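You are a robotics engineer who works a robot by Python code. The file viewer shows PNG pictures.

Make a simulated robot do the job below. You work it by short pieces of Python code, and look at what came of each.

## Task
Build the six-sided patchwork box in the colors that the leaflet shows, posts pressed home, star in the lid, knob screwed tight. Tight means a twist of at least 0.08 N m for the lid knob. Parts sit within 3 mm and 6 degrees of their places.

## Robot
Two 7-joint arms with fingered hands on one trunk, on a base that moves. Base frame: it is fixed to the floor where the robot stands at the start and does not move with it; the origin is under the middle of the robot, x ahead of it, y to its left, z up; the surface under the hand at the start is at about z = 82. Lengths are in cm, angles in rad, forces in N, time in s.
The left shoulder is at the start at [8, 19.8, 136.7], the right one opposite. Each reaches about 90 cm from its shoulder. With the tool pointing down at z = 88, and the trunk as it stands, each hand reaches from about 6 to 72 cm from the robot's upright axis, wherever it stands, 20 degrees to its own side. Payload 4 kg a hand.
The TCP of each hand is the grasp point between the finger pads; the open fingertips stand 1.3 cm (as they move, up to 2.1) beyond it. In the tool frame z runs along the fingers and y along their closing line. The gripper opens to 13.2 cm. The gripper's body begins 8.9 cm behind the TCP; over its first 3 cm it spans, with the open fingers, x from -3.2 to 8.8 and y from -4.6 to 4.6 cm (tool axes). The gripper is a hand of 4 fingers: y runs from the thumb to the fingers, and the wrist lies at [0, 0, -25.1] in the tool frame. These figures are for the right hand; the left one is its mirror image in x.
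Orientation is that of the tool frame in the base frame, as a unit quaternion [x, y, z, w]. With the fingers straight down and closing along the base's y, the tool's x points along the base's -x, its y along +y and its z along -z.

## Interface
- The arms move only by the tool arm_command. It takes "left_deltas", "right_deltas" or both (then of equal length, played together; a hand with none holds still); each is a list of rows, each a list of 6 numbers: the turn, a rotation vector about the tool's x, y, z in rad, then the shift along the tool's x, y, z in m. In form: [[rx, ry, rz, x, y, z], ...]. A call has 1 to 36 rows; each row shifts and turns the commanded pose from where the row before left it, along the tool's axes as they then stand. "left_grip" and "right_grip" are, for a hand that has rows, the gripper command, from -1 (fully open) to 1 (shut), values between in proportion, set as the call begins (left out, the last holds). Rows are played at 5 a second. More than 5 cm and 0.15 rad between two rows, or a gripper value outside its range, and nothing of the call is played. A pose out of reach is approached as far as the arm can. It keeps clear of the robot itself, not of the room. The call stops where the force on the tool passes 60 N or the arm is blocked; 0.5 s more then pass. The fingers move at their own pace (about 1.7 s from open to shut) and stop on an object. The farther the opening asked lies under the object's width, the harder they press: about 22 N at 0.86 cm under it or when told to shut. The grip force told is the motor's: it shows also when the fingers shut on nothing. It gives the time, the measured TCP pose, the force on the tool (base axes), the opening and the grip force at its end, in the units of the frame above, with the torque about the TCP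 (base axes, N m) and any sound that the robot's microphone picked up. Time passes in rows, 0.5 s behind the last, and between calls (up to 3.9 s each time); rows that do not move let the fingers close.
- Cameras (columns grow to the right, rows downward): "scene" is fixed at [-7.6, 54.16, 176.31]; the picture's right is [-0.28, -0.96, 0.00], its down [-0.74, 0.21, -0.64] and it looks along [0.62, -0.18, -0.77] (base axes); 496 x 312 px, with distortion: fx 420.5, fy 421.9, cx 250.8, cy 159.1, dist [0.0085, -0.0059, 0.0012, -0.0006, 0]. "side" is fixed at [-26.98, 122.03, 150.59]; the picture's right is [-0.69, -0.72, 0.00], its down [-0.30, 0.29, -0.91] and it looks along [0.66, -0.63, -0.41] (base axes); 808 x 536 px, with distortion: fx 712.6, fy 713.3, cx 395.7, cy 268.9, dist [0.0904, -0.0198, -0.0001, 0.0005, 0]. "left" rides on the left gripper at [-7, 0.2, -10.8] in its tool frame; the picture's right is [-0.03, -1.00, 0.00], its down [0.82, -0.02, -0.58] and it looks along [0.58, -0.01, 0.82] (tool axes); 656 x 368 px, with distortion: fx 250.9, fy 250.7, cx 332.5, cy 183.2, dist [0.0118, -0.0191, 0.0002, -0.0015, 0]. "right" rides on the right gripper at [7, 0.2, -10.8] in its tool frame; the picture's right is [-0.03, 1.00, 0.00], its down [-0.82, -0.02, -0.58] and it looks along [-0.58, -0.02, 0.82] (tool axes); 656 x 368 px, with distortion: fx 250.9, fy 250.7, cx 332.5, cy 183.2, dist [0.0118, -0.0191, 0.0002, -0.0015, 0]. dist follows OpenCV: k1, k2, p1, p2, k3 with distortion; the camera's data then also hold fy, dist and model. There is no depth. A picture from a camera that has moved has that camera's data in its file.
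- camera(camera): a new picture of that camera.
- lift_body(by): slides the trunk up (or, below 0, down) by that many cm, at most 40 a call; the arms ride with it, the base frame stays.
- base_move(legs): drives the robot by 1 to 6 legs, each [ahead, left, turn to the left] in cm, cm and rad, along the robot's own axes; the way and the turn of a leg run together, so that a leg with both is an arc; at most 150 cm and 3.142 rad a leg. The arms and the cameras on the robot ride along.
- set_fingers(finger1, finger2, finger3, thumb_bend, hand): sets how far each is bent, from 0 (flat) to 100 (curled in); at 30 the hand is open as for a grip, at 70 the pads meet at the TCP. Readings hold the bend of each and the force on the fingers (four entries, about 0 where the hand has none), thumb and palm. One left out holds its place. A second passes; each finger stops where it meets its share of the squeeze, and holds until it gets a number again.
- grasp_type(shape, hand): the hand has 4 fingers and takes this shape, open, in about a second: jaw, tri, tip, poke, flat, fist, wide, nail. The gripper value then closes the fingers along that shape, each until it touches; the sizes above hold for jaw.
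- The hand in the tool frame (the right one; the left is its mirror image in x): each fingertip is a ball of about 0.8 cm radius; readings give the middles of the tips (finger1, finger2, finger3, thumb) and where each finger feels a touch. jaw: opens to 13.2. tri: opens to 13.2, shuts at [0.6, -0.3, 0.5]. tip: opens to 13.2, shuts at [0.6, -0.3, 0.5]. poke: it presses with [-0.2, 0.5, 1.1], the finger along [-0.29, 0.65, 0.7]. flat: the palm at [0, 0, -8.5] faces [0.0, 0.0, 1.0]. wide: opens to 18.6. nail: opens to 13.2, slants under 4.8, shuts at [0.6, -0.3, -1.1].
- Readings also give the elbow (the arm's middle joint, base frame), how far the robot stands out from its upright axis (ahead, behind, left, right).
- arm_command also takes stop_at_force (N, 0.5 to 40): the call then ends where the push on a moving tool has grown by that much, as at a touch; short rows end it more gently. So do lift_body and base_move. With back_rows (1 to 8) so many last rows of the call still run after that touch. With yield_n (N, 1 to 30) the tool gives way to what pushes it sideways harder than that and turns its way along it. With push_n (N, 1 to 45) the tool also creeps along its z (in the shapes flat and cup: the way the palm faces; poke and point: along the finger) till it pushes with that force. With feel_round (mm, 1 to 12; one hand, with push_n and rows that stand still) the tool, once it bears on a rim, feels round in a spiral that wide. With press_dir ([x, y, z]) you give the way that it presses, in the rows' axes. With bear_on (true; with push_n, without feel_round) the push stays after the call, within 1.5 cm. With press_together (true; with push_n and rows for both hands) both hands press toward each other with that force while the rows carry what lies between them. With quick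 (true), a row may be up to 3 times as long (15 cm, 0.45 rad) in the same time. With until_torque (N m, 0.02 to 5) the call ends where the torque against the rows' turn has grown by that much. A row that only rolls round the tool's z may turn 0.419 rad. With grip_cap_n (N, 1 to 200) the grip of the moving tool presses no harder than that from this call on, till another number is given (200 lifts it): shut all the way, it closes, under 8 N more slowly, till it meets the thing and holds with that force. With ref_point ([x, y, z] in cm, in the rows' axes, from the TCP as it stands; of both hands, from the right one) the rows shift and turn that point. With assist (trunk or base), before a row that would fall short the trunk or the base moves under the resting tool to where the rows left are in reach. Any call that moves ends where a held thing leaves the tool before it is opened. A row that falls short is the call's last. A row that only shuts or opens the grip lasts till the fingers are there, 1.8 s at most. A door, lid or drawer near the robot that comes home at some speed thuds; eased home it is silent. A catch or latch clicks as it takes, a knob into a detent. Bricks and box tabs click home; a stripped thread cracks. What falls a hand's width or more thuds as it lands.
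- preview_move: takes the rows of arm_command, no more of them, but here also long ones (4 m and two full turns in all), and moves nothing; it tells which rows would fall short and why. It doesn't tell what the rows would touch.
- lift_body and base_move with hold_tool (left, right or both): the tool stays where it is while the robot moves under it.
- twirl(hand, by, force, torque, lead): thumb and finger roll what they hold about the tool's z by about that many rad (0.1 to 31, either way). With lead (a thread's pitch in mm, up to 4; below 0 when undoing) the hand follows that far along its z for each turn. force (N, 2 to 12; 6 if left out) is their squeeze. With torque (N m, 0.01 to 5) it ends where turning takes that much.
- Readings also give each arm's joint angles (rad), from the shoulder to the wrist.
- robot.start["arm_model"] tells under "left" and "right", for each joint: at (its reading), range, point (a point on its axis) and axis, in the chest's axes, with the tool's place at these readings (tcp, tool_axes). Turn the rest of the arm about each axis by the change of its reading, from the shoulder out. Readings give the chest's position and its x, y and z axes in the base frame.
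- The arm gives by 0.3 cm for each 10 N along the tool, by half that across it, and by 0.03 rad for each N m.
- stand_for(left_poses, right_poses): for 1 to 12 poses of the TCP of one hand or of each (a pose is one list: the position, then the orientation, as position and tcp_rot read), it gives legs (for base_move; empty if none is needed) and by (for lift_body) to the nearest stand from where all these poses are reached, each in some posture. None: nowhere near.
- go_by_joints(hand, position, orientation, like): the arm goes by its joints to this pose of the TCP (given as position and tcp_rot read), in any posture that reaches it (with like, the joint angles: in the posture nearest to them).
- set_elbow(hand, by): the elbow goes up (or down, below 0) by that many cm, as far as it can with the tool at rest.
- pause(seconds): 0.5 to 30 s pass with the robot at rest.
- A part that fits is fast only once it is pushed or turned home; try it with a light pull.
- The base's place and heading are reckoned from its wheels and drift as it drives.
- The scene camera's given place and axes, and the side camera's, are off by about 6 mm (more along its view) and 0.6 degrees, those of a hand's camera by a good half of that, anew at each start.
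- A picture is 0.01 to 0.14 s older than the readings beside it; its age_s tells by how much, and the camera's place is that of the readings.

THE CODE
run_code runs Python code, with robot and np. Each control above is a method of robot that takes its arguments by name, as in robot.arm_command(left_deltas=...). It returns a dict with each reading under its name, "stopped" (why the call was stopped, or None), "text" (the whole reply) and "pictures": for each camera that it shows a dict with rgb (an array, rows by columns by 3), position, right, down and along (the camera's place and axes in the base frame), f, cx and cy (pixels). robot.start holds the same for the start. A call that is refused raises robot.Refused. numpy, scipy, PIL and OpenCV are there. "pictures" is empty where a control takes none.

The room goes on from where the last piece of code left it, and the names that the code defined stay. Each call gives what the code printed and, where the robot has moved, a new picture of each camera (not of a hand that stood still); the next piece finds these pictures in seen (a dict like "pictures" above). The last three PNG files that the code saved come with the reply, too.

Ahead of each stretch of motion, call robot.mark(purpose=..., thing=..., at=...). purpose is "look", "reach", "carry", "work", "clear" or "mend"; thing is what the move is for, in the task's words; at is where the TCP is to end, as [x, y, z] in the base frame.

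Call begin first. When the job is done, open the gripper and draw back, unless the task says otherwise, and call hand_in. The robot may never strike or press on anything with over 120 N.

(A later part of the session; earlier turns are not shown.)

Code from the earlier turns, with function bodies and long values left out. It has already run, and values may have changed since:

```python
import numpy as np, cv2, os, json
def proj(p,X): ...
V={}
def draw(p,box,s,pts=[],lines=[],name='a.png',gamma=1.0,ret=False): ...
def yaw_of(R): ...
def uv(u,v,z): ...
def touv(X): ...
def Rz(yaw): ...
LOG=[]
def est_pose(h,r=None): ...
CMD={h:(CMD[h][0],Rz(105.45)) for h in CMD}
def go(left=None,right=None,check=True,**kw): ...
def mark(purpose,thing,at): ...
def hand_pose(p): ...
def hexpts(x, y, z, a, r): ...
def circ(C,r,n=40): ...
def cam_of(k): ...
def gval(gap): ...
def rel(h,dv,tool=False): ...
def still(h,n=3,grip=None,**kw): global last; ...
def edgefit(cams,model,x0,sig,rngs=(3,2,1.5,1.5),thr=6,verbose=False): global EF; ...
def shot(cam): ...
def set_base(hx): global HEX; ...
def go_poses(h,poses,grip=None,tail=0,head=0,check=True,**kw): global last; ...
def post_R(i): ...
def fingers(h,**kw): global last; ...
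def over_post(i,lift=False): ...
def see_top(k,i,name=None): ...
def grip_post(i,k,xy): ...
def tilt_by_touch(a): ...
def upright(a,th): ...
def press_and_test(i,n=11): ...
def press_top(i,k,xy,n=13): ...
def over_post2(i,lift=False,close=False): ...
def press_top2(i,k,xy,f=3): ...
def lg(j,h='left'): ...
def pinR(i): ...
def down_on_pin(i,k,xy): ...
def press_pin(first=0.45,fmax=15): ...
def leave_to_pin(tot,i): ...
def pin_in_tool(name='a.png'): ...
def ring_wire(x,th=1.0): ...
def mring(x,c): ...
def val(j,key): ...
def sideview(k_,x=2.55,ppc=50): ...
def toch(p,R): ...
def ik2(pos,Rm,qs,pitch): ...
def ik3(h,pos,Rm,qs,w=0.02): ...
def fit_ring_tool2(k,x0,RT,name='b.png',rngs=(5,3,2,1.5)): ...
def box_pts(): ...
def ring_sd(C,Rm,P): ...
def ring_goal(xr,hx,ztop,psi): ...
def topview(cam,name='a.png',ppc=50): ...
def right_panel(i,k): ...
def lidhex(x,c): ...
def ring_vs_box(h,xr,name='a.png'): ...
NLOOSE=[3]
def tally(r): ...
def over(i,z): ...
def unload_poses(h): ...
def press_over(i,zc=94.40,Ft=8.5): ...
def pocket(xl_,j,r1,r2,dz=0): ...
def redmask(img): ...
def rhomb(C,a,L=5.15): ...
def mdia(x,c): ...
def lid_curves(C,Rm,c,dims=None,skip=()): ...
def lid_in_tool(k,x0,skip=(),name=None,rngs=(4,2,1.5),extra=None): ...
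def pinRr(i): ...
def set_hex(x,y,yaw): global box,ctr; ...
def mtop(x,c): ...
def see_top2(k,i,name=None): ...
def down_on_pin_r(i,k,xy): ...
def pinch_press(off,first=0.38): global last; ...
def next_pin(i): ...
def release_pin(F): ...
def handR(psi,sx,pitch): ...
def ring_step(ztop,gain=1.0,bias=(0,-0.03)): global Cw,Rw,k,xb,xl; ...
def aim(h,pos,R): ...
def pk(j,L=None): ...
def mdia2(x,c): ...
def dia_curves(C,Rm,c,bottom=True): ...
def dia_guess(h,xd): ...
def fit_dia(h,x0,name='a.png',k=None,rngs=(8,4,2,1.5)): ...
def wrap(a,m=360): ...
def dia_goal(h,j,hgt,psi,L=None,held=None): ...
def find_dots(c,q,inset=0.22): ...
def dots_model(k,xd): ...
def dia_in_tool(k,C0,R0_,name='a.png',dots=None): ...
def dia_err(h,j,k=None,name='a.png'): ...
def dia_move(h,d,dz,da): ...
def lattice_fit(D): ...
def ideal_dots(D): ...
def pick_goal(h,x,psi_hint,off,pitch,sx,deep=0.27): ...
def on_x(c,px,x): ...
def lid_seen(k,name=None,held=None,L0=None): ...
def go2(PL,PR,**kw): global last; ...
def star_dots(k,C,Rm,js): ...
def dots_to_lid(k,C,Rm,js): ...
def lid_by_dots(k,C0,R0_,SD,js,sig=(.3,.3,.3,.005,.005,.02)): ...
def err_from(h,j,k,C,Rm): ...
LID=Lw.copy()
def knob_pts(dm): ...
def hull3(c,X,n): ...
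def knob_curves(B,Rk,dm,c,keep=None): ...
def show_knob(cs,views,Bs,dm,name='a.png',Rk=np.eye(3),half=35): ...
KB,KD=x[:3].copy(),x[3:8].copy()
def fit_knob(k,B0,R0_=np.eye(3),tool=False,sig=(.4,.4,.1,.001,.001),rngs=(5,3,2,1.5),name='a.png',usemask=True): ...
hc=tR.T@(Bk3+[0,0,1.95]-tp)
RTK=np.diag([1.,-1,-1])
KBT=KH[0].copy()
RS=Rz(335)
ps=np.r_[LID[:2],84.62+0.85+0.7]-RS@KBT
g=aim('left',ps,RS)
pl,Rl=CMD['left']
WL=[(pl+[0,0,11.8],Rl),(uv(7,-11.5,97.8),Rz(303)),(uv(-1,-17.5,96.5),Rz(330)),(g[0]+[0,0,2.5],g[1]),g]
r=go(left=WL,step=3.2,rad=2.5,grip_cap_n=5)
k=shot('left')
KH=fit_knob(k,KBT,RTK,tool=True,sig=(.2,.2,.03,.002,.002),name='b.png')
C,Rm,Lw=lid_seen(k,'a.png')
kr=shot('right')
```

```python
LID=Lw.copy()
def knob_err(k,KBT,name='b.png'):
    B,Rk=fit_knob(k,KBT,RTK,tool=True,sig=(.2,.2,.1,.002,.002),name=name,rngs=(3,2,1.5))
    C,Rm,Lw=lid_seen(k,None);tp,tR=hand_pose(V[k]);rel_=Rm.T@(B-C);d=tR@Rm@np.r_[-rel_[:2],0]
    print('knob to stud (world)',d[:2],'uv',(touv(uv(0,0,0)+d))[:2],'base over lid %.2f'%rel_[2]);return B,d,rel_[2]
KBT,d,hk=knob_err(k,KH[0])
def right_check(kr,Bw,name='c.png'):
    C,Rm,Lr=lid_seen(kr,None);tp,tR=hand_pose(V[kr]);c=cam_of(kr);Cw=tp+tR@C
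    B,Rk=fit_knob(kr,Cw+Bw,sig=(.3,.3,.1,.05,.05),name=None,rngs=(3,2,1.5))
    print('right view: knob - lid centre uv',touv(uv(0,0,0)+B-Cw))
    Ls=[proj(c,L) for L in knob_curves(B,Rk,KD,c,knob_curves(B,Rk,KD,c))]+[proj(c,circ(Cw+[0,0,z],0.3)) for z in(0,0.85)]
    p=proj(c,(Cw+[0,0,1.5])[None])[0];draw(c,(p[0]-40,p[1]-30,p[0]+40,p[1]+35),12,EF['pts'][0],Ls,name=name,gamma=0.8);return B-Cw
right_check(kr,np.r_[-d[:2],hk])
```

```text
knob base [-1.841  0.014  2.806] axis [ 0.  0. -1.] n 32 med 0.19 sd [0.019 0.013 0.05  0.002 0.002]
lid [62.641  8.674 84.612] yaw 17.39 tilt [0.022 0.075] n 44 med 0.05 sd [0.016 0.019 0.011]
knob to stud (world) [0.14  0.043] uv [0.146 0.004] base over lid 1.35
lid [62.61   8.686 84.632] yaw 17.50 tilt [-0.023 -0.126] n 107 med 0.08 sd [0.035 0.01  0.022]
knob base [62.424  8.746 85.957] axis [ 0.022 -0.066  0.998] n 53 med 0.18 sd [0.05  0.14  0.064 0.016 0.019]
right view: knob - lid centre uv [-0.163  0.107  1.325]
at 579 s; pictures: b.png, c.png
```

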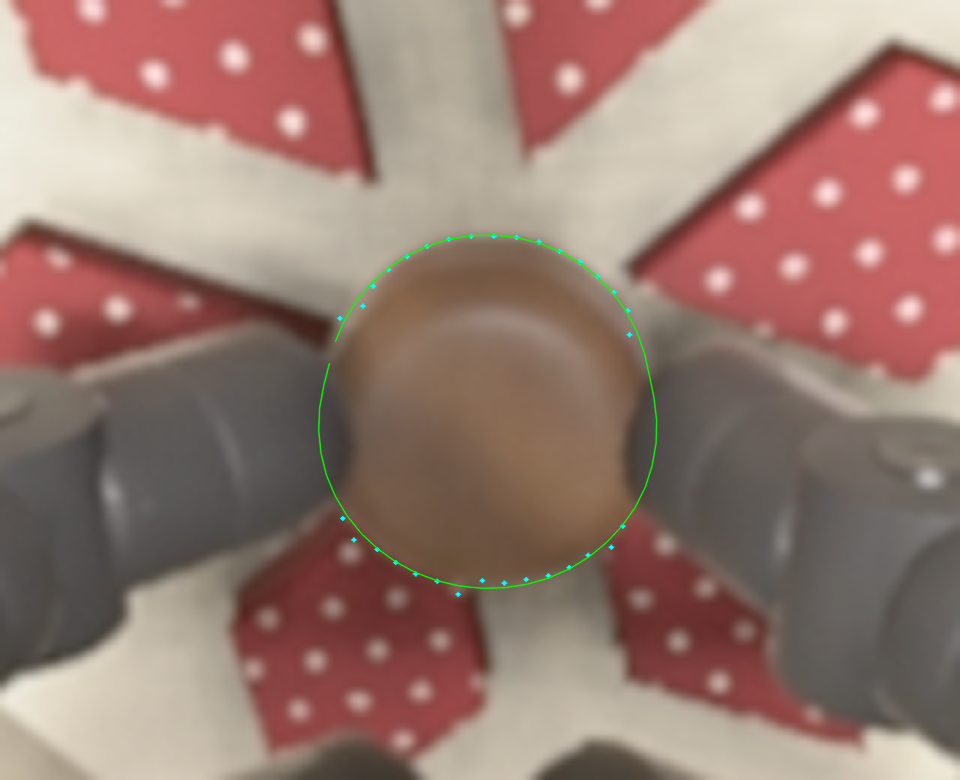

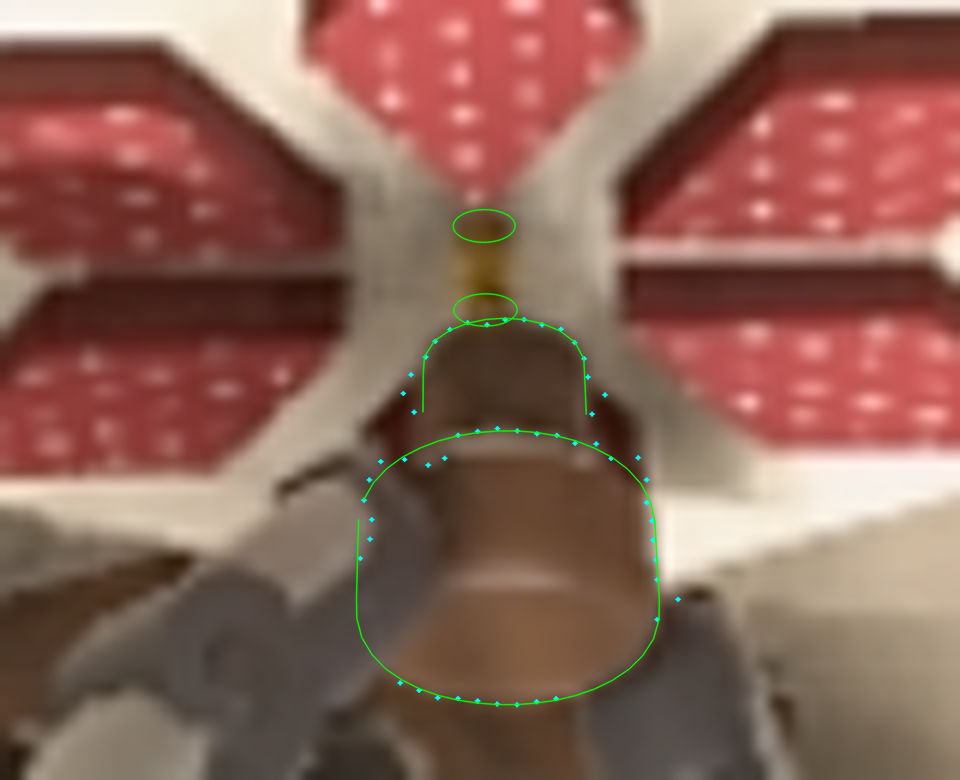

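```python
r=go(left=[rel('left',d*0.8+[0,0,-0.33])],n=2,grip_cap_n=5);tally(r)
k=shot('left');KBT,d,hk=knob_err(k,KBT);kr=shot('right');right_check(kr,np.r_[-d[:2],hk])
```

```text
left rows 2 cmd [63.64  10.659 88.558] est-cmd [-0.326 -0.231 -0.01 ] yaw 334.92 tilt [-0.387 -0.068]
t=580.0 stopped=None
 left pos [63.29, 10.43, 88.63] F [0.5, 0.4, 0.1] T [0.0, 0.0, -0.01] gap 1.76 gf 3.6 ff [3.8, 0.0, 0.0, 0.1, 3.7, 0.0]
  left_touch: [[-1.76, 1.37, 0.64], None, None, [-1.79, -1.08, 0.58]]
  left joints allow a turn about the tool's z of: [5.585, -0.524]
knob base [-1.854  0.039  2.76 ] axis [ 0. -0. -1.] n 32 med 0.18 sd [0.018 0.012 0.048 0.002 0.002]
lid [62.55   8.792 84.667] yaw 17.40 tilt [0.04  0.017] n 43 med 0.06 sd [0.016 0.02  0.011]
knob to stud (world) [0.006 0.063] uv [0.023 0.059] base over lid 1.13
lid [62.61   8.683 84.629] yaw 17.56 tilt [-0.03  -0.105] n 102 med 0.07 sd [0.034 0.01  0.022]
knob base [62.61   8.519 85.772] axis [ 0.012 -0.009  1.   ] n 54 med 0.18 sd [0.045 0.139 0.065 0.018 0.016]
right view: knob - lid centre uv [-0.044 -0.157  1.142]
at 580 s; pictures: scene, side, b.png, c.png
```

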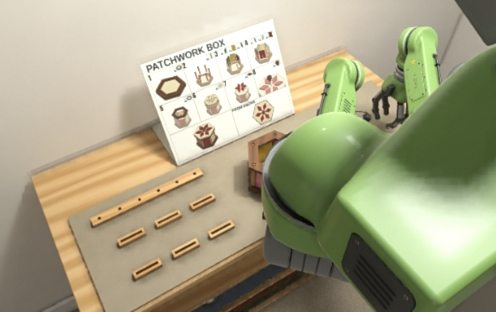

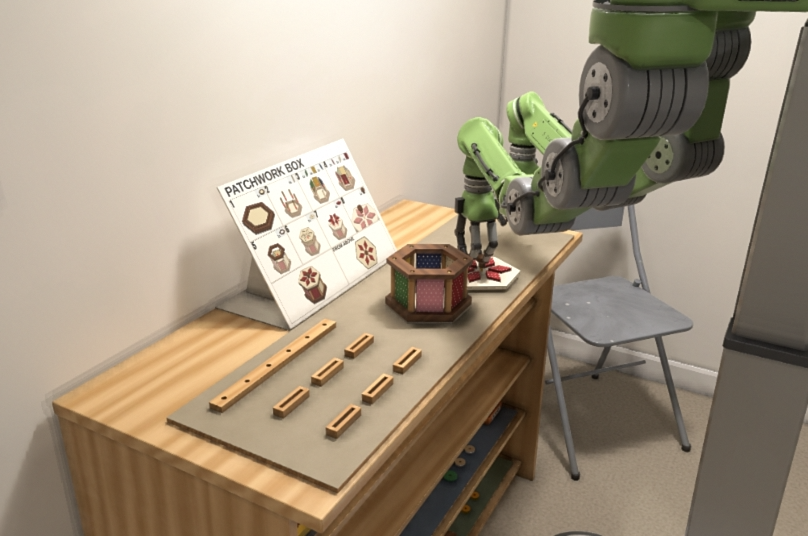

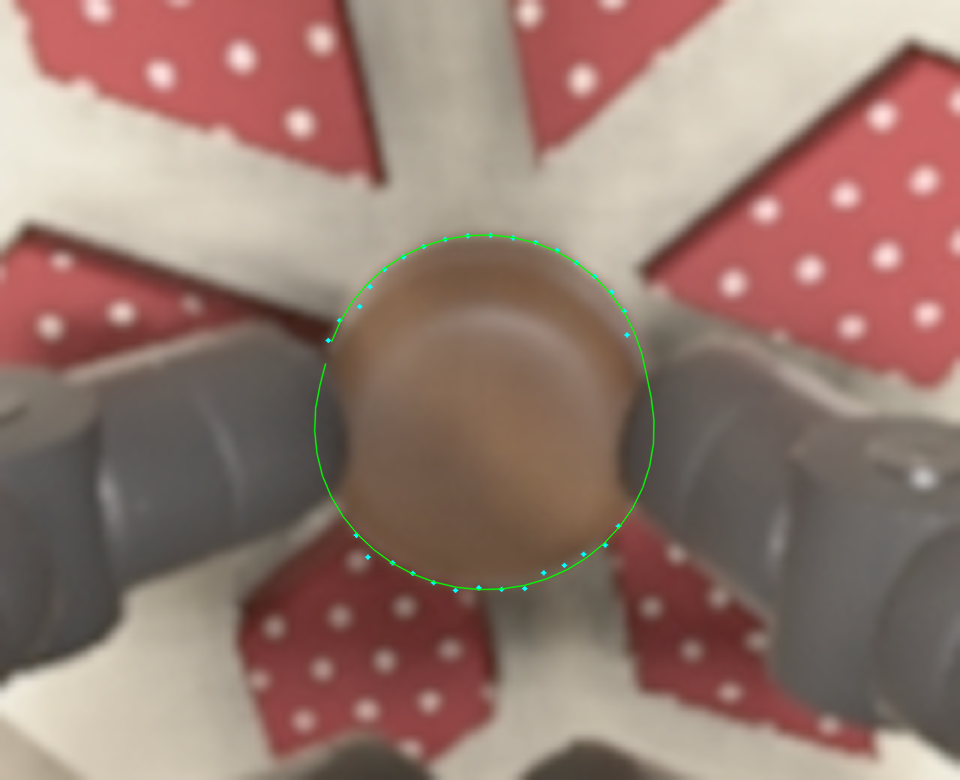

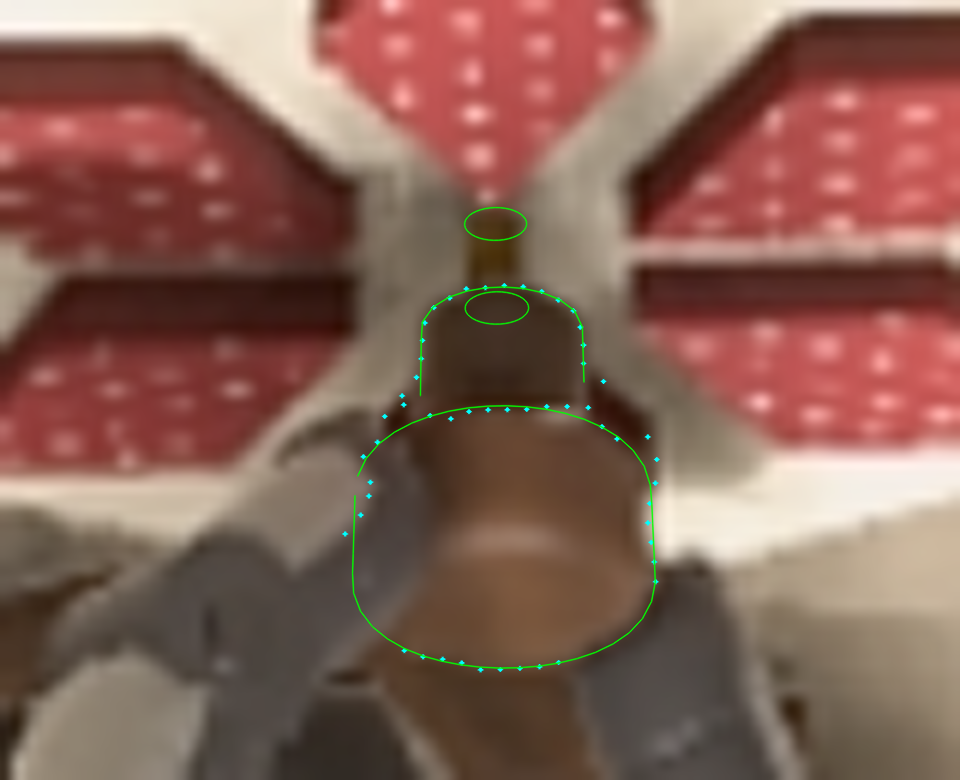

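```python
pl,Rl=CMD['left'];dv=uv(0.025,0.05,0)-uv(0,0,0)
P=[(pl+dv+[0,0,-0.12*i],Rl) for i in range(1,8)]
mark('work','knob',P[-1][0])
r=go_poses('left',P,stop_at_force=1.8,grip_cap_n=5);tally(r);lg(len(LOG)-1)
k=shot('left');KBT,d,hk=knob_err(k,KBT);kr=shot('right');right_check(kr,np.r_[-d[:2],hk]);print(CMD['left'][0],est_pose('left')[0])
```

```text
STOPPED stopped in row 7 (left hand): the force on the tool changed by as much as was asked; the commanded pose now lies on the row's line, as far along as the tool got
312 time_s: 582.0 | position: [63.36, 10.41, 87.89] | contact_force: [-0.3, 0.3, 0.7] | torque: [-0.01, -0.02, 0.03] | bend: [64.0, 69.0, 70.0, 64.0] | finger forces: [3.1, 0.0, 0.0, 0.1, 3.5, 0.1] | touch: [[-1.79, 1.22, 0.75], -, -, [-1.85, -1.18, 0.57]] | stopped in row 7 (left hand): the force on the tool changed by as much as was asked; the commanded pose now lies on the row's line, as far along as the tool got
knob base [-1.86   0.011  2.755] axis [-0. -0. -1.] n 32 med 0.15 sd [0.018 0.013 0.047 0.002 0.002]
lid [62.567  8.755 84.636] yaw 17.50 tilt [-0.006  0.071] n 48 med 0.05 sd [0.016 0.02  0.01 ]
knob to stud (world) [0.016 0.031] uv [0.024 0.025] base over lid 0.50
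lid [62.612  8.677 84.628] yaw 17.59 tilt [-0.006 -0.142] n 99 med 0.08 sd [0.035 0.01  0.023]
knob base [62.589  8.704 85.031] axis [-0.007 -0.031  1.   ] n 59 med 0.24 sd [0.047 0.152 0.075 0.02  0.019]
right view: knob - lid centre uv [-0.015  0.032  0.402]
[63.345 10.42  87.885] [63.345 10.42  87.885]
at 582 s; pictures: scene, left, side, b.png, c.png
```

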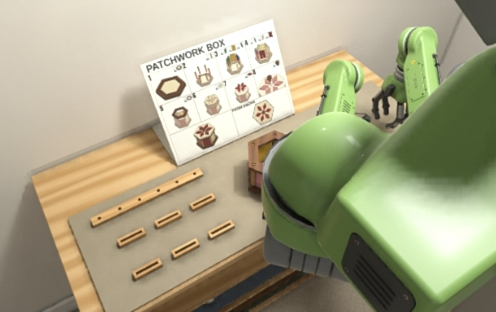

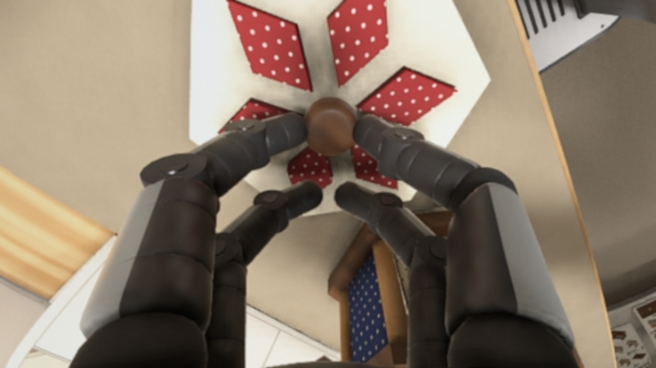

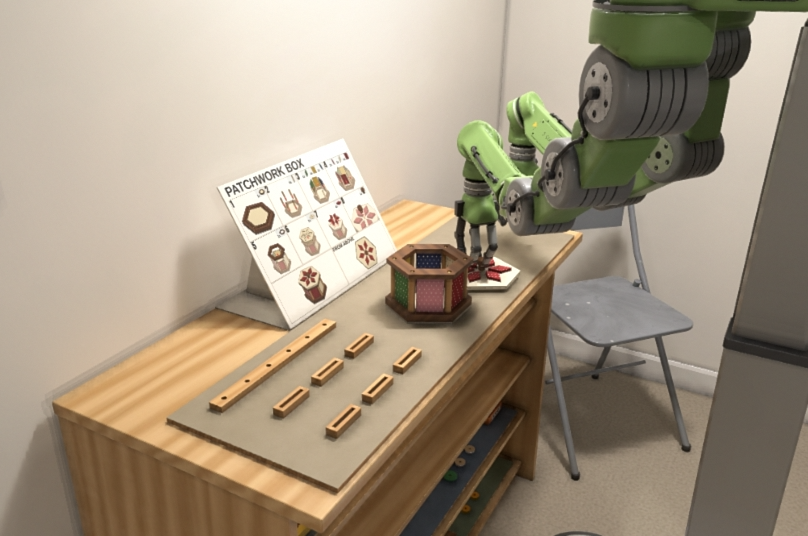

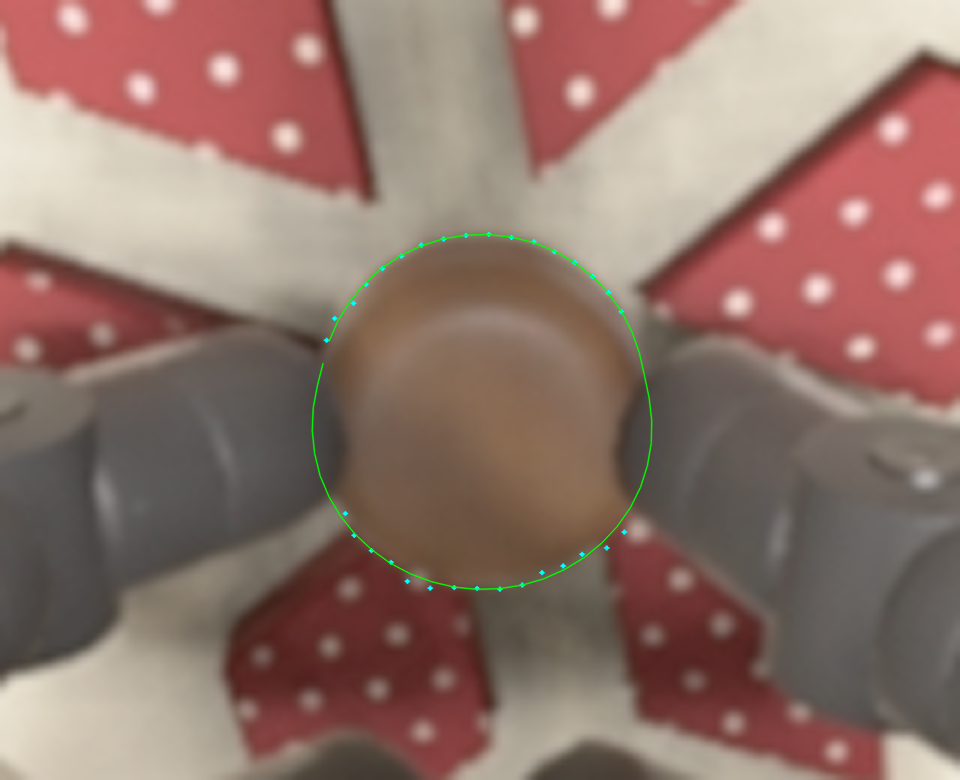

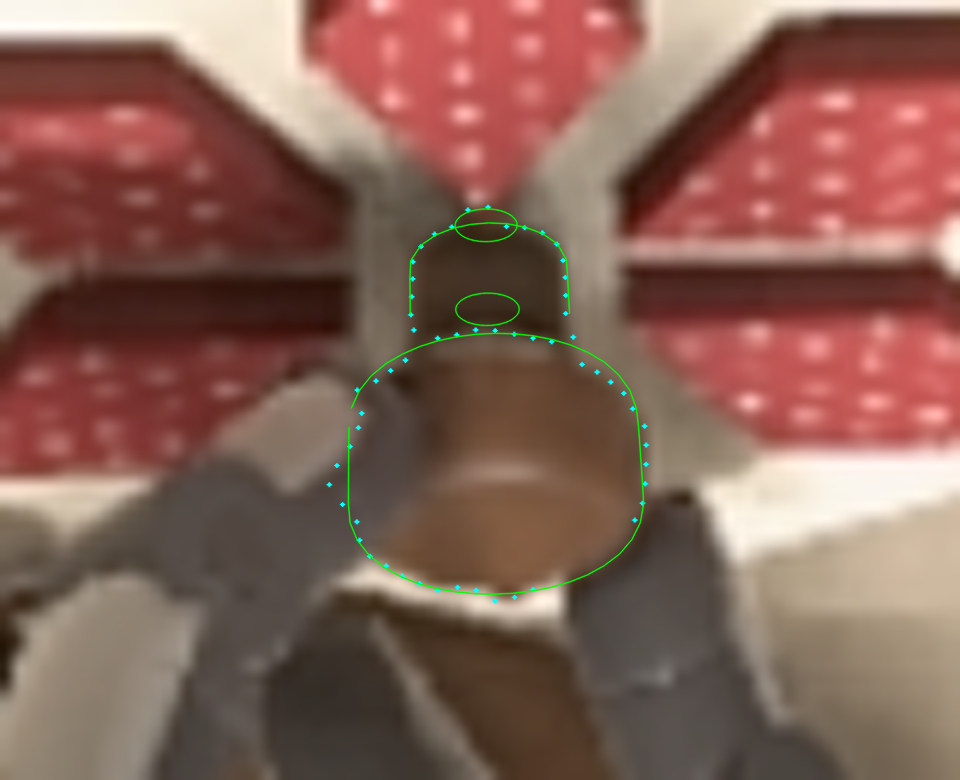

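```python
r=go(left=[rel('left',[0,0,-0.38])],lgrip=gval(3.1),n=2,head=1,grip_cap_n=12);tally(r)
mark('work','knob',CMD['left'][0])
e0=est_pose('left')[0]
last=robot.twirl(hand='left',by=6.3,force=6,torque=0.05,lead=1.5);r=last;LOG.append(r['text']);tally(r);print(r['text'])
e1=est_pose('left')[0];print(e1-e0);CMD['left']=(CMD['left'][0]+[0,0,(e1-e0)[2]],CMD['left'][1])
k=shot('left');KBT,d,hk=knob_err(k,KBT-[0,0,0.3]);kr=shot('right');right_check(kr,np.r_[-d[:2],hk])
```

```text
left rows 2 cmd [63.345 10.42  87.505] est-cmd [ 0.041 -0.067 -0.053] yaw 334.76 tilt [-0.247 -0.127]
t=583.7 stopped=None
 left pos [63.36, 10.38, 87.45] F [-0.2, 0.2, 0.5] T [-0.01, -0.02, 0.01] gap 3.22 gf 0.1 ff [0.0, 0.0, 0.1, 0.1, 0.0, 0.1]
  left joints allow a turn about the tool's z of: [5.585, -0.524]
time_s: 596.0
left_position: [63.3, 10.4, 87.65]
left_tcp_rot: [0.941, 0.339, -0.001, 0.001]
left_contact_force: [0.1, 0.1, 0.1]
left_mean force: [-0.65, -0.21, 0.18]
left_torque: [-0.02, -0.01, 0.0]
left_finger_gap: 0.01
left_finger_force: 4.1
left_shape: tip
left_bend: [71.0, 71.0, 70.0, 70.0]
left_finger forces: [0.0, 0.0, 0.0, 0.0, 0.0, 0.0]
left_fingertips: [[-1.78, 0.62, 0.47], [1.78, 0.46, 0.61], [1.84, -0.58, 0.6], [-1.93, -0.73, 0.5]]
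left_joint angles: [-0.822, 0.651, 0.113, 0.997, 2.372, 2.194, 2.044]
left_elbow: [36.94, 26.69, 110.39]
right_position: [68.17, -10.45, 89.81]
right_tcp_rot: [0.799, -0.601, -0.025, -0.02]
right_contact_force: [-0.2, -0.9, 0.0]
right_mean force: [0.26, 0.07, 0.07]
right_torque: [-0.03, -0.03, -0.01]
right_finger_gap: 2.97
right_finger_force: 0.1
right_shape: wide
right_bend: [61.0, 62.0, 62.0, 61.0]
right_finger forces: [0.0, 0.0, 0.0, 0.0, 0.1, 0.1]
right_fingertips: [[1.81, 2.17, 0.51], [-1.81, 2.29, 0.52], [-1.82, -2.12, 0.44], [1.74, -2.19, 0.48]]
right_joint angles: [0.578, -0.012, 0.768, 1.197, 2.122, 2.62, -1.646]
right_elbow: [40.03, -2.83, 107.01]
trunk travel left (down, up): [-74.5, 9.5]
robot x, y, heading: [13.81, 18.2, 0.27]
stands out: [51.2, 27.5, 29.1, 52.4]
chest position: [14.03, 18.16, 133.53]
chest axes: [[0.9639, 0.2663, -0.0021], [-0.2663, 0.9639, 0.0018], [0.0025, -0.0012, 1.0]]
fingers rolled: 1.501
strokes: 2
stopped: the grip shut on nothing
[-0.058  0.076  0.117]
knob base [-1.512 -0.105  3.838] axis [ 0.  0. -1.] n 19 med 0.47 sd [0.043 0.02  0.117 0.002 0.002]
lid [62.492  8.627 83.753] yaw 12.76 tilt [0.06  0.048] n 12 med 0.08 sd [0.129 0.046 0.097]
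knob to stud (world) [ 0.4   -0.907] uv [ 0.141 -0.981] base over lid -0.02
lid [63.38   9.69  84.642] yaw 9.39 tilt [ 0.848 -2.577] n 92 med 0.21 sd [0.052 0.014 0.03 ]
knob base [63.173 10.686 84.864] axis [-0.015 -0.046  0.999] n 51 med 0.15 sd [0.043 0.152 0.084 0.022 0.018]
right view: knob - lid centre uv [0.068 1.015 0.221]
at 596 s; pictures: scene, left, side, b.png, c.png
```

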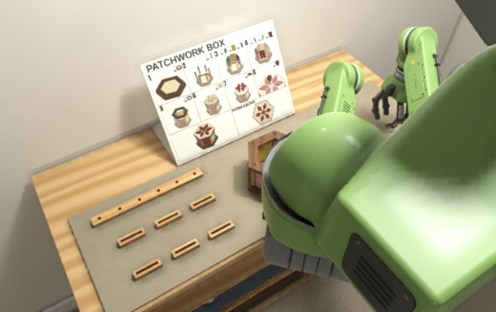

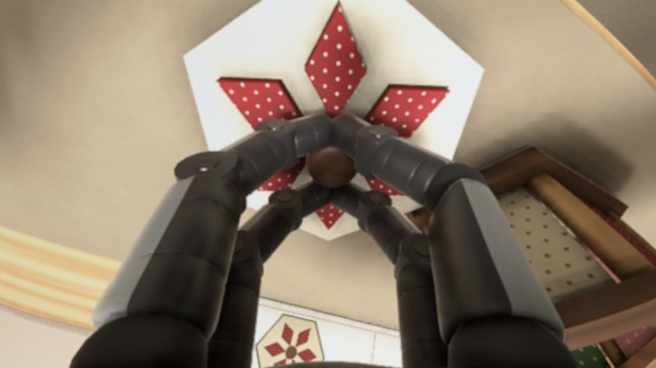

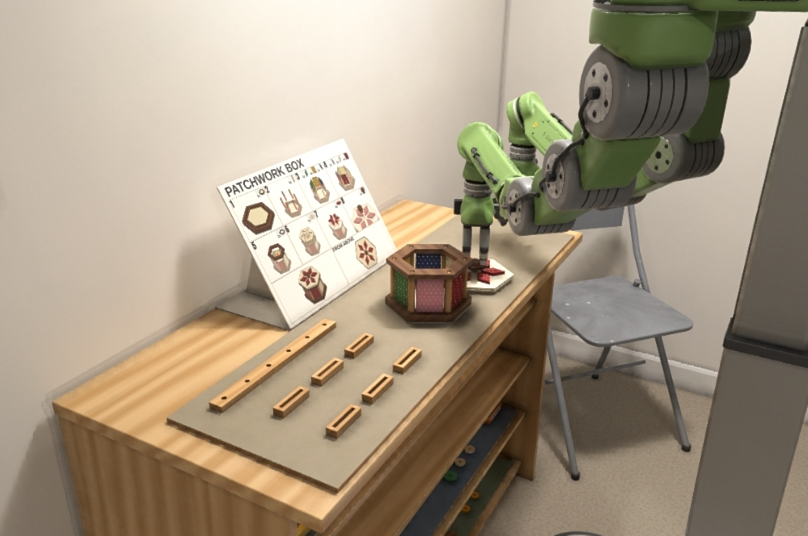

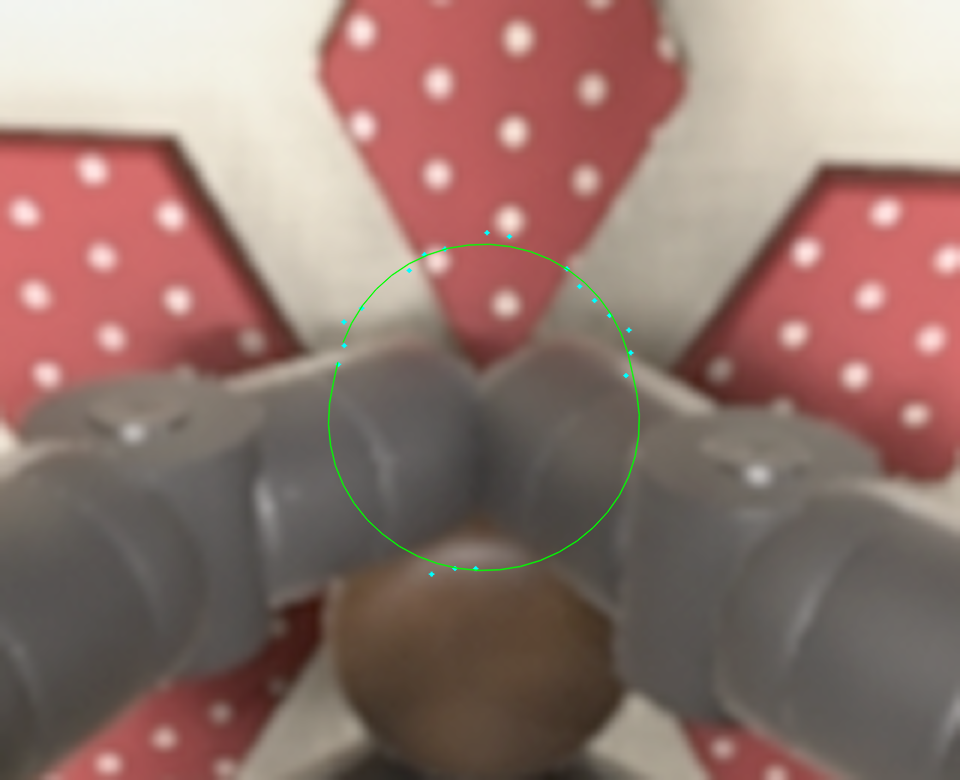

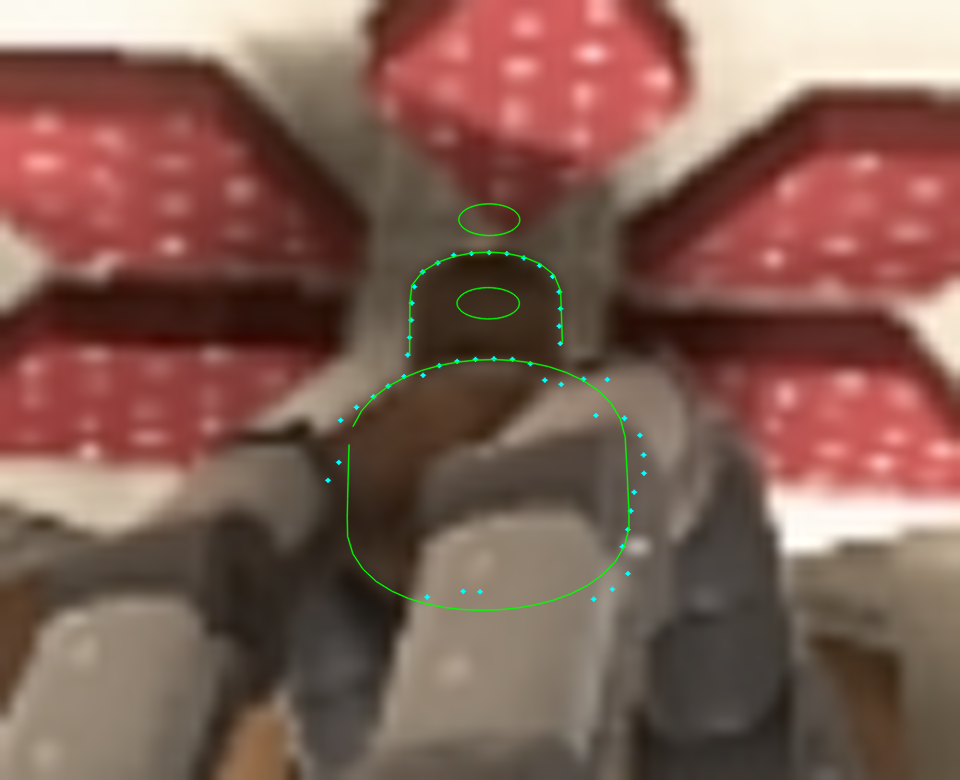

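```python
print(NLOOSE,yaw_of(est_pose('left')[1]),est_pose('left')[0],CMD['left'][0],yaw_of(CMD['left'][1]))
L0=np.array([63.3,10.5,84.63,np.radians(9.5)])
for it in range(2):
    C,Rm,Lw=lid_seen(k,'a.png',L0=L0);L0=Lw.copy();L0[2]=84.63
LID=Lw.copy();print(touv(LID[:3]))
C2,Rm2,Lr=lid_seen(kr,None)
Bw=right_check(kr,np.array([0,0,0.3]))
ks=shot('side');c=cam_of(ks)
Ls=[proj(c,hexpts(HEX[0][0],HEX[0][1],z,HEX[0][3],8.574)[[0,1,2,3,4,5,0]]) for z in(83.0,93.64)]+[proj(c,hexpts(LID[0],LID[1],84.63,LID[3],8.6)[[0,1,2,3,4,5,0]])]
draw(c,(375,225,530,335),8,[],Ls,name='b.png');print(HEX[0])
```

```text
[0] 309.65138499230034 [63.328 10.43  87.569] [63.345 10.42  87.622] 335.0239572871407
lid [63.189 10.51  84.604] yaw 8.94 tilt [0.119 0.215] n 63 med 0.05 sd [0.005 0.013 0.009]
lid [63.189 10.51  84.604] yaw 8.93 tilt [0.116 0.219] n 63 med 0.05 sd [0.005 0.013 0.009]
[ -2.896 -16.495  84.604]
lid [63.246 10.354 84.636] yaw 8.98 tilt [-0.048 -0.097] n 93 med 0.07 sd [0.04  0.011 0.024]
lid [63.246 10.354 84.636] yaw 8.98 tilt [-0.048 -0.097] n 93 med 0.07 sd [0.04  0.011 0.024]
knob base [63.234 10.42  85.028] axis [-0.008 -0.06   0.998] n 49 med 0.17 sd [0.045 0.16  0.089 0.022 0.018]
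right view: knob - lid centre uv [0.006 0.067 0.392]
[61.48  26.96  85.076  0.265  7.   ]
at 596 s; pictures: a.png, c.png, b.png
```

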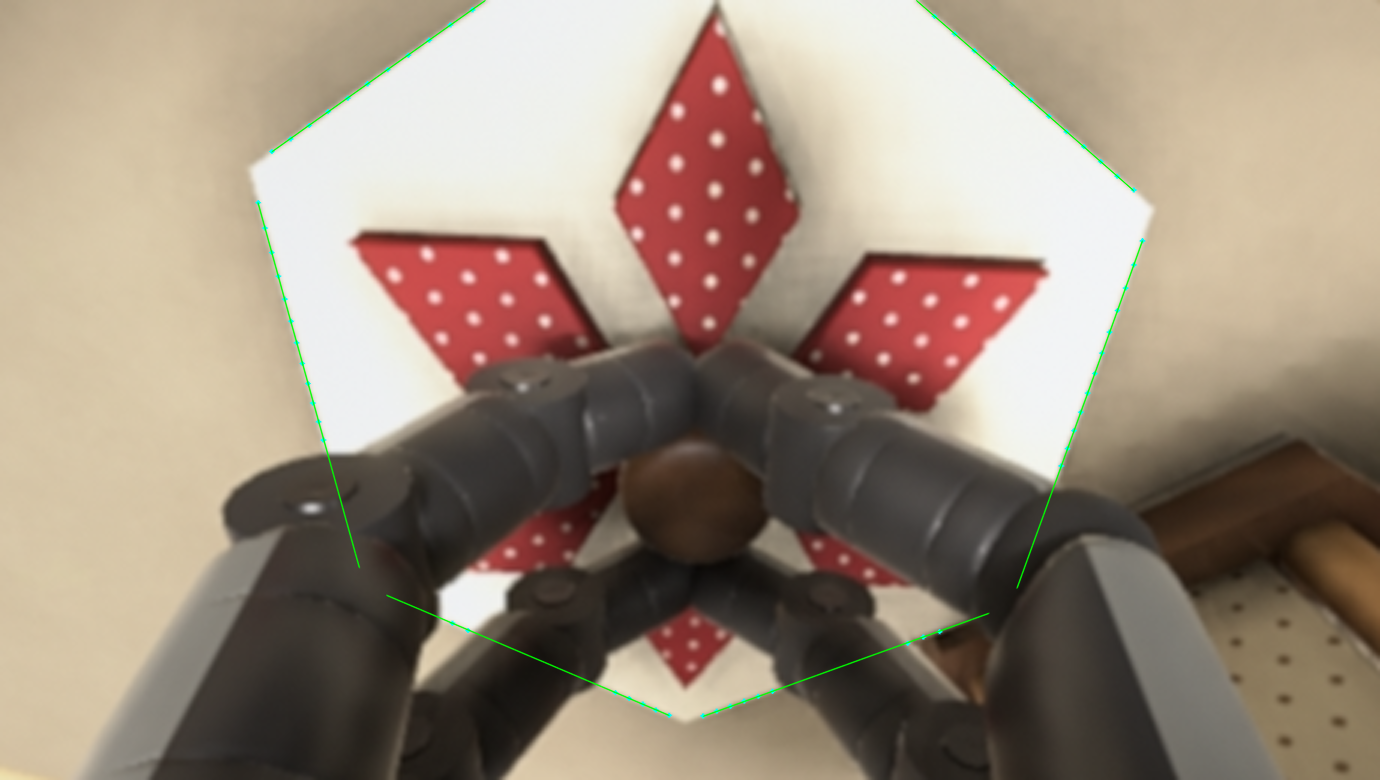

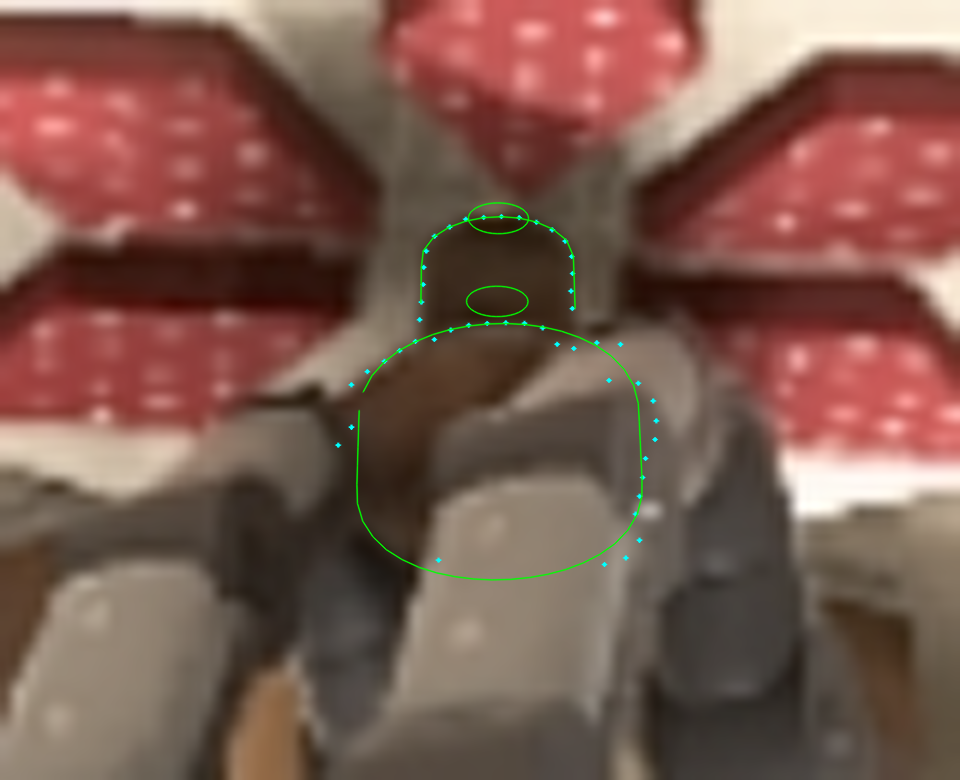

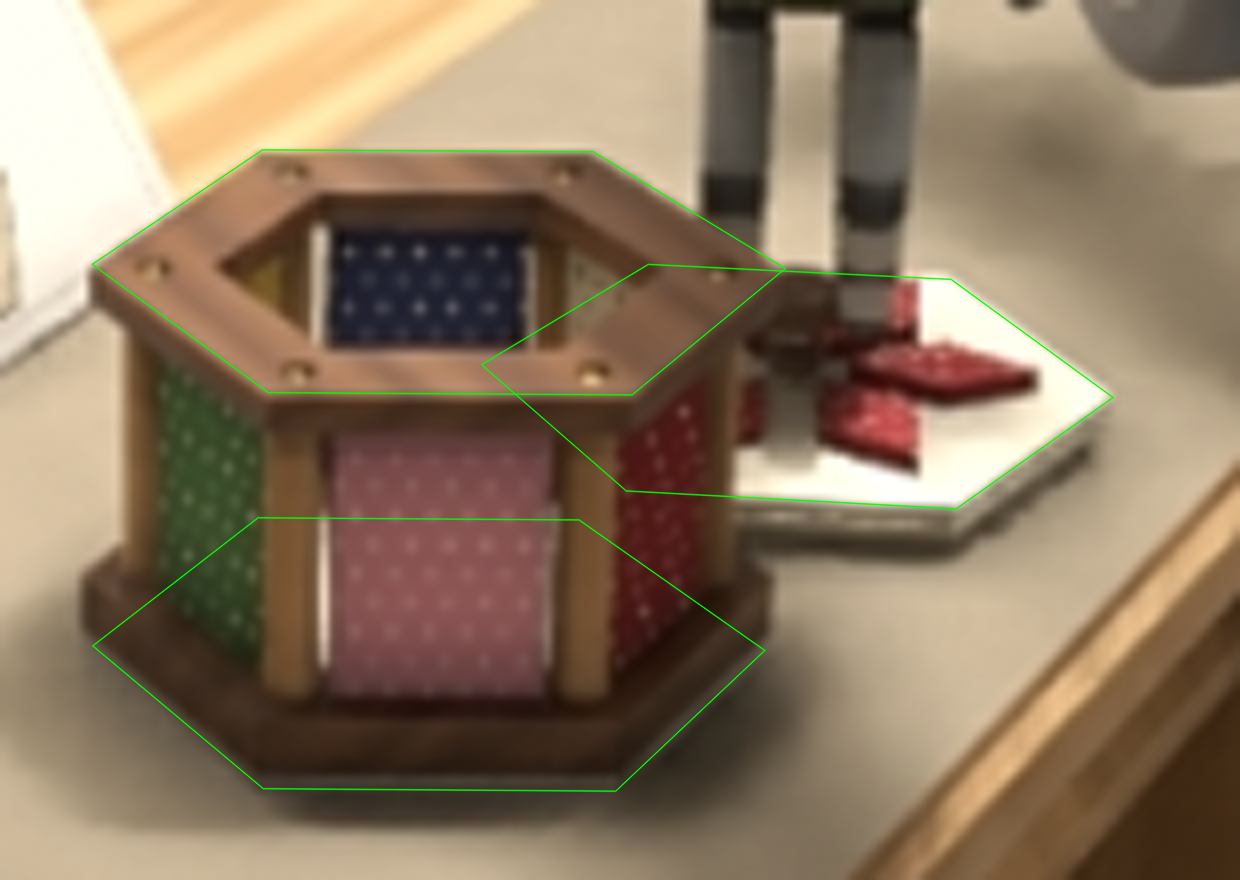

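```python
e=est_pose('left');CMD['left']=(e[0].copy(),Rz(309.65))
dv=uv(-0.8,-3.2,0)-uv(0,0,0)
mark('mend','lid',CMD['left'][0]+dv)
r=go(left=[rel('left',dv)],step=0.7,grip_cap_n=6);tally(r)
k=shot('left');L0=LID+np.r_[dv*0.93,0]
for it in range(2):
    C,Rm,Lw=lid_seen(k,'a.png',L0=L0);L0=Lw.copy();L0[2]=84.63
LID=Lw.copy();print(touv(LID[:3]),C)
kr=shot('right');Bw=right_check(kr,np.array([0,0,0.4]))
```

```text
left rows 6 cmd [63.418  7.132 87.569] est-cmd [ 0.084 -0.077  0.07 ] yaw 309.70 tilt [-0.262 -0.232]
t=597.6 stopped=None
 left pos [63.45, 7.06, 87.73] F [-0.1, 0.9, -0.6] T [0.02, 0.02, -0.01] gap 0.01 gf 3.9 ff [0.0, 0.0, 0.0, 0.0, 0.0, 0.1]
  left joints allow a turn about the tool's z of: [5.236, -0.873]
lid [63.354  7.168 84.657] yaw 8.23 tilt [0.222 0.38 ] n 64 med 0.04 sd [0.005 0.013 0.009]
lid [63.354  7.168 84.657] yaw 8.23 tilt [0.223 0.379] n 64 med 0.04 sd [0.005 0.013 0.009]
[ -3.635 -19.758  84.657] [-0.023 -0.182  2.983]
lid [63.419  7.091 84.623] yaw 8.39 tilt [-0.046 -0.102] n 101 med 0.07 sd [0.032 0.01  0.022]
knob base [63.427  7.222 84.992] axis [-0.01  -0.037  0.999] n 49 med 0.31 sd [0.051 0.143 0.08  0.021 0.022]
right view: knob - lid centre uv [0.043 0.124 0.369]
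at 598 s; pictures: scene, left, side, a.png, c.png
```

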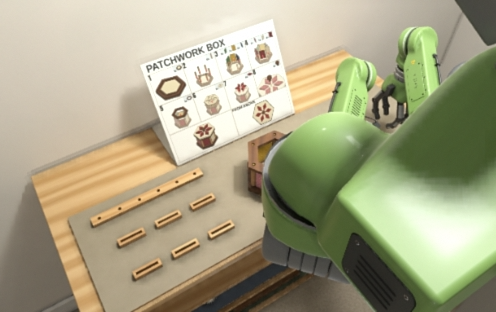

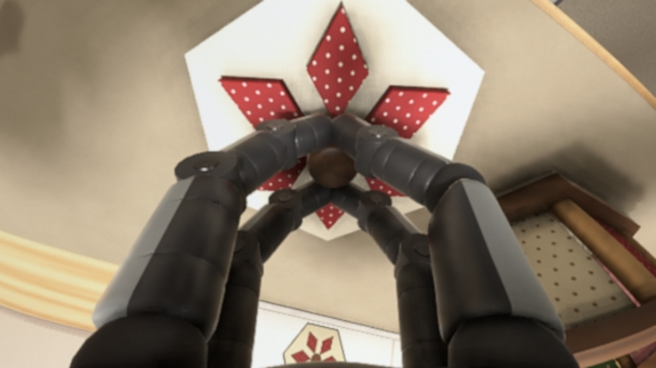

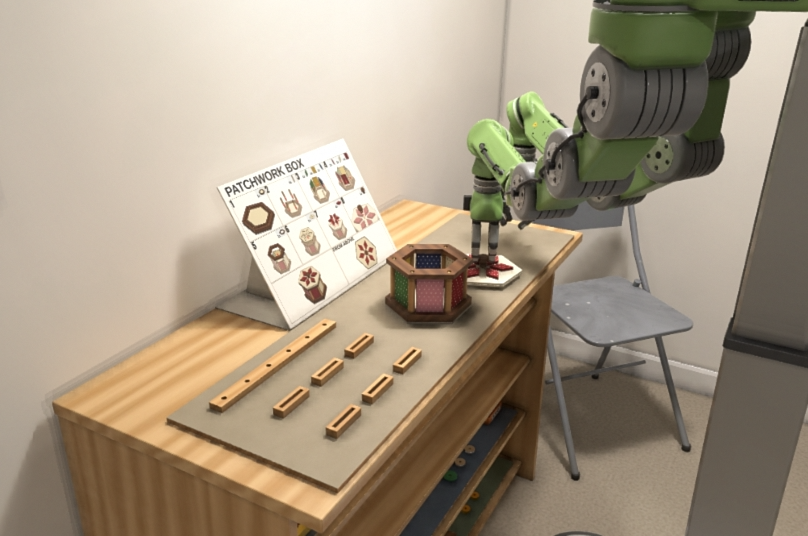

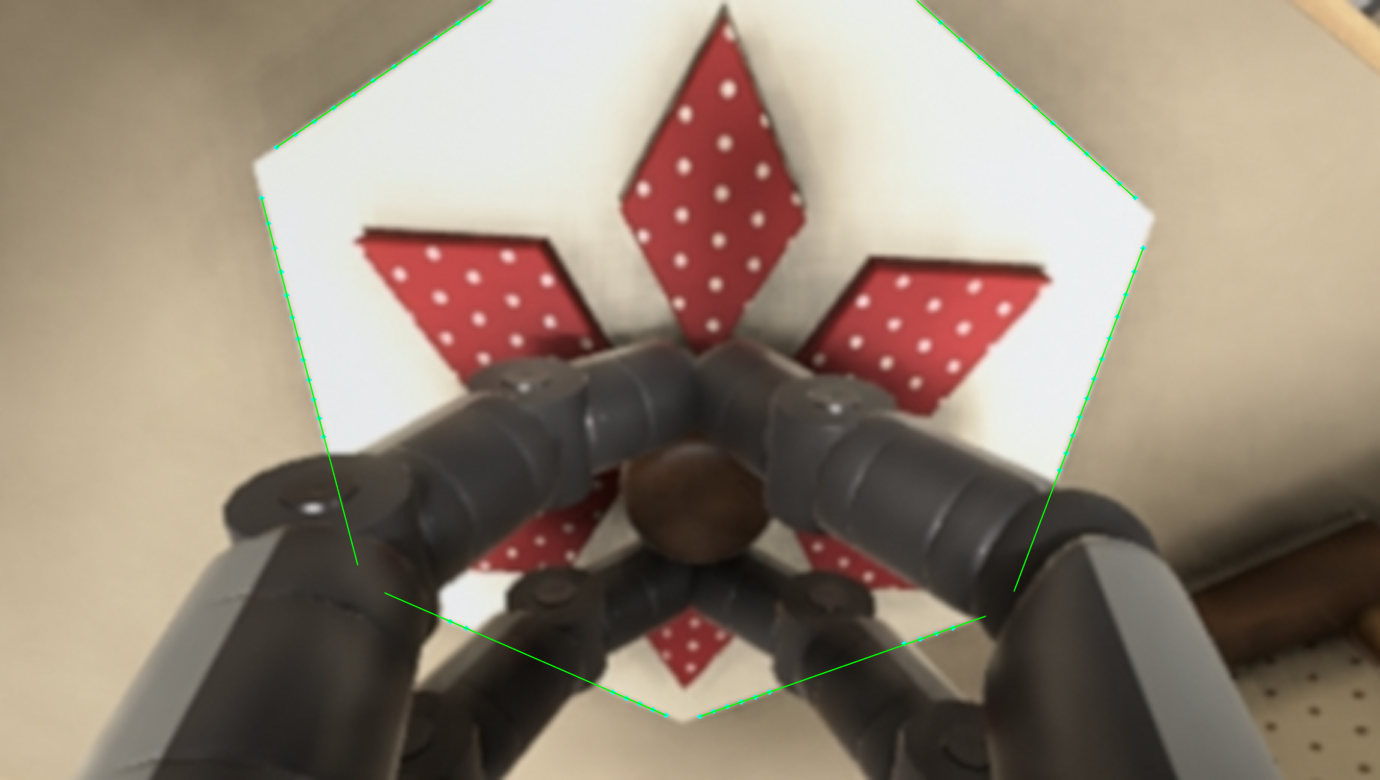

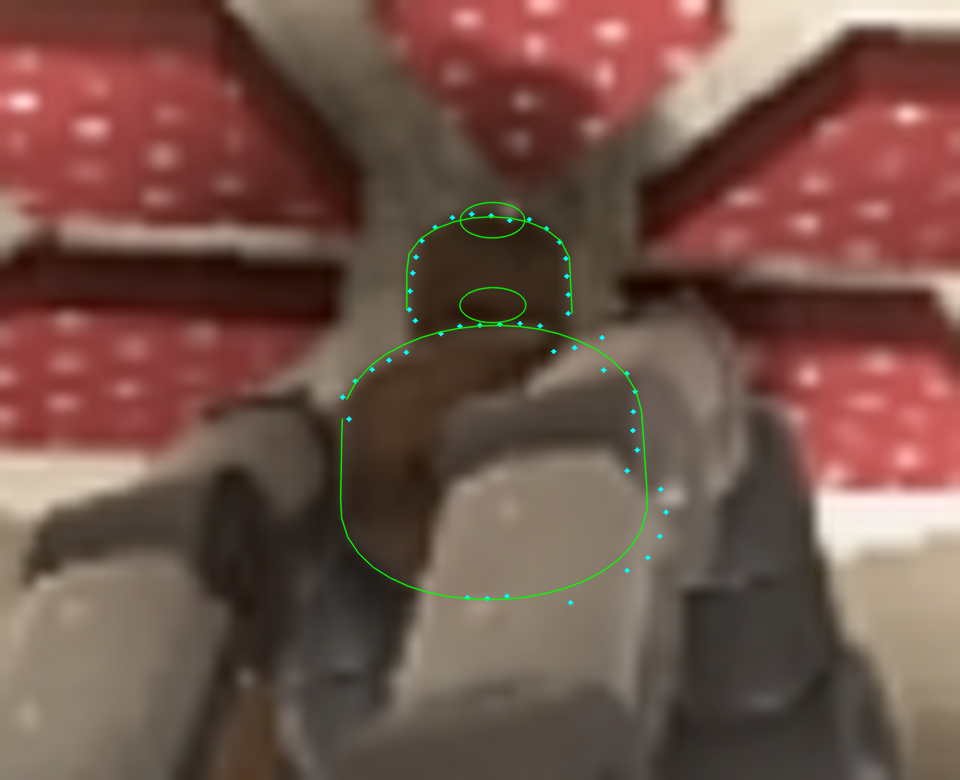

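```python
RS=Rz(338);g=aim('left',np.r_[LID[:2],LID[2]+2.25]-RS@np.array([-1.85,0.0,0.55]),RS)
mark('reach','knob',g[0])
r=go(left=[g],lgrip=gval(3.5),head=3,step=0.6,grip_cap_n=200);tally(r)
k=shot('left');KBT,d,hk=knob_err(k,np.array([-1.85,0,2.4]))
```

```text
left rows 5 cmd [63.964  8.961 87.386] est-cmd [ 0.054 -0.069 -0.015] yaw 338.32 tilt [0.038 0.122]
t=600.3 stopped=None
 left pos [63.98, 8.91, 87.42] F [-0.1, -0.6, -0.9] T [0.0, 0.01, 0.01] gap 3.6 gf 0.1 ff [0.0, 0.1, 0.0, 0.1, 0.1, 0.0]
  left joints allow a turn about the tool's z of: [5.76, -0.349]
knob base [-1.916  0.045  2.305] axis [-0. -0. -1.] n 48 med 0.29 sd [0.017 0.008 0.045 0.002 0.002]
lid [63.365  7.129 84.602] yaw 8.30 tilt [-0.028  0.177] n 54 med 0.07 sd [0.014 0.014 0.01 ]
knob to stud (world) [0.012 0.03 ] uv [0.02  0.026] base over lid 0.46
at 600 s; pictures: scene, left, side, b.png
```

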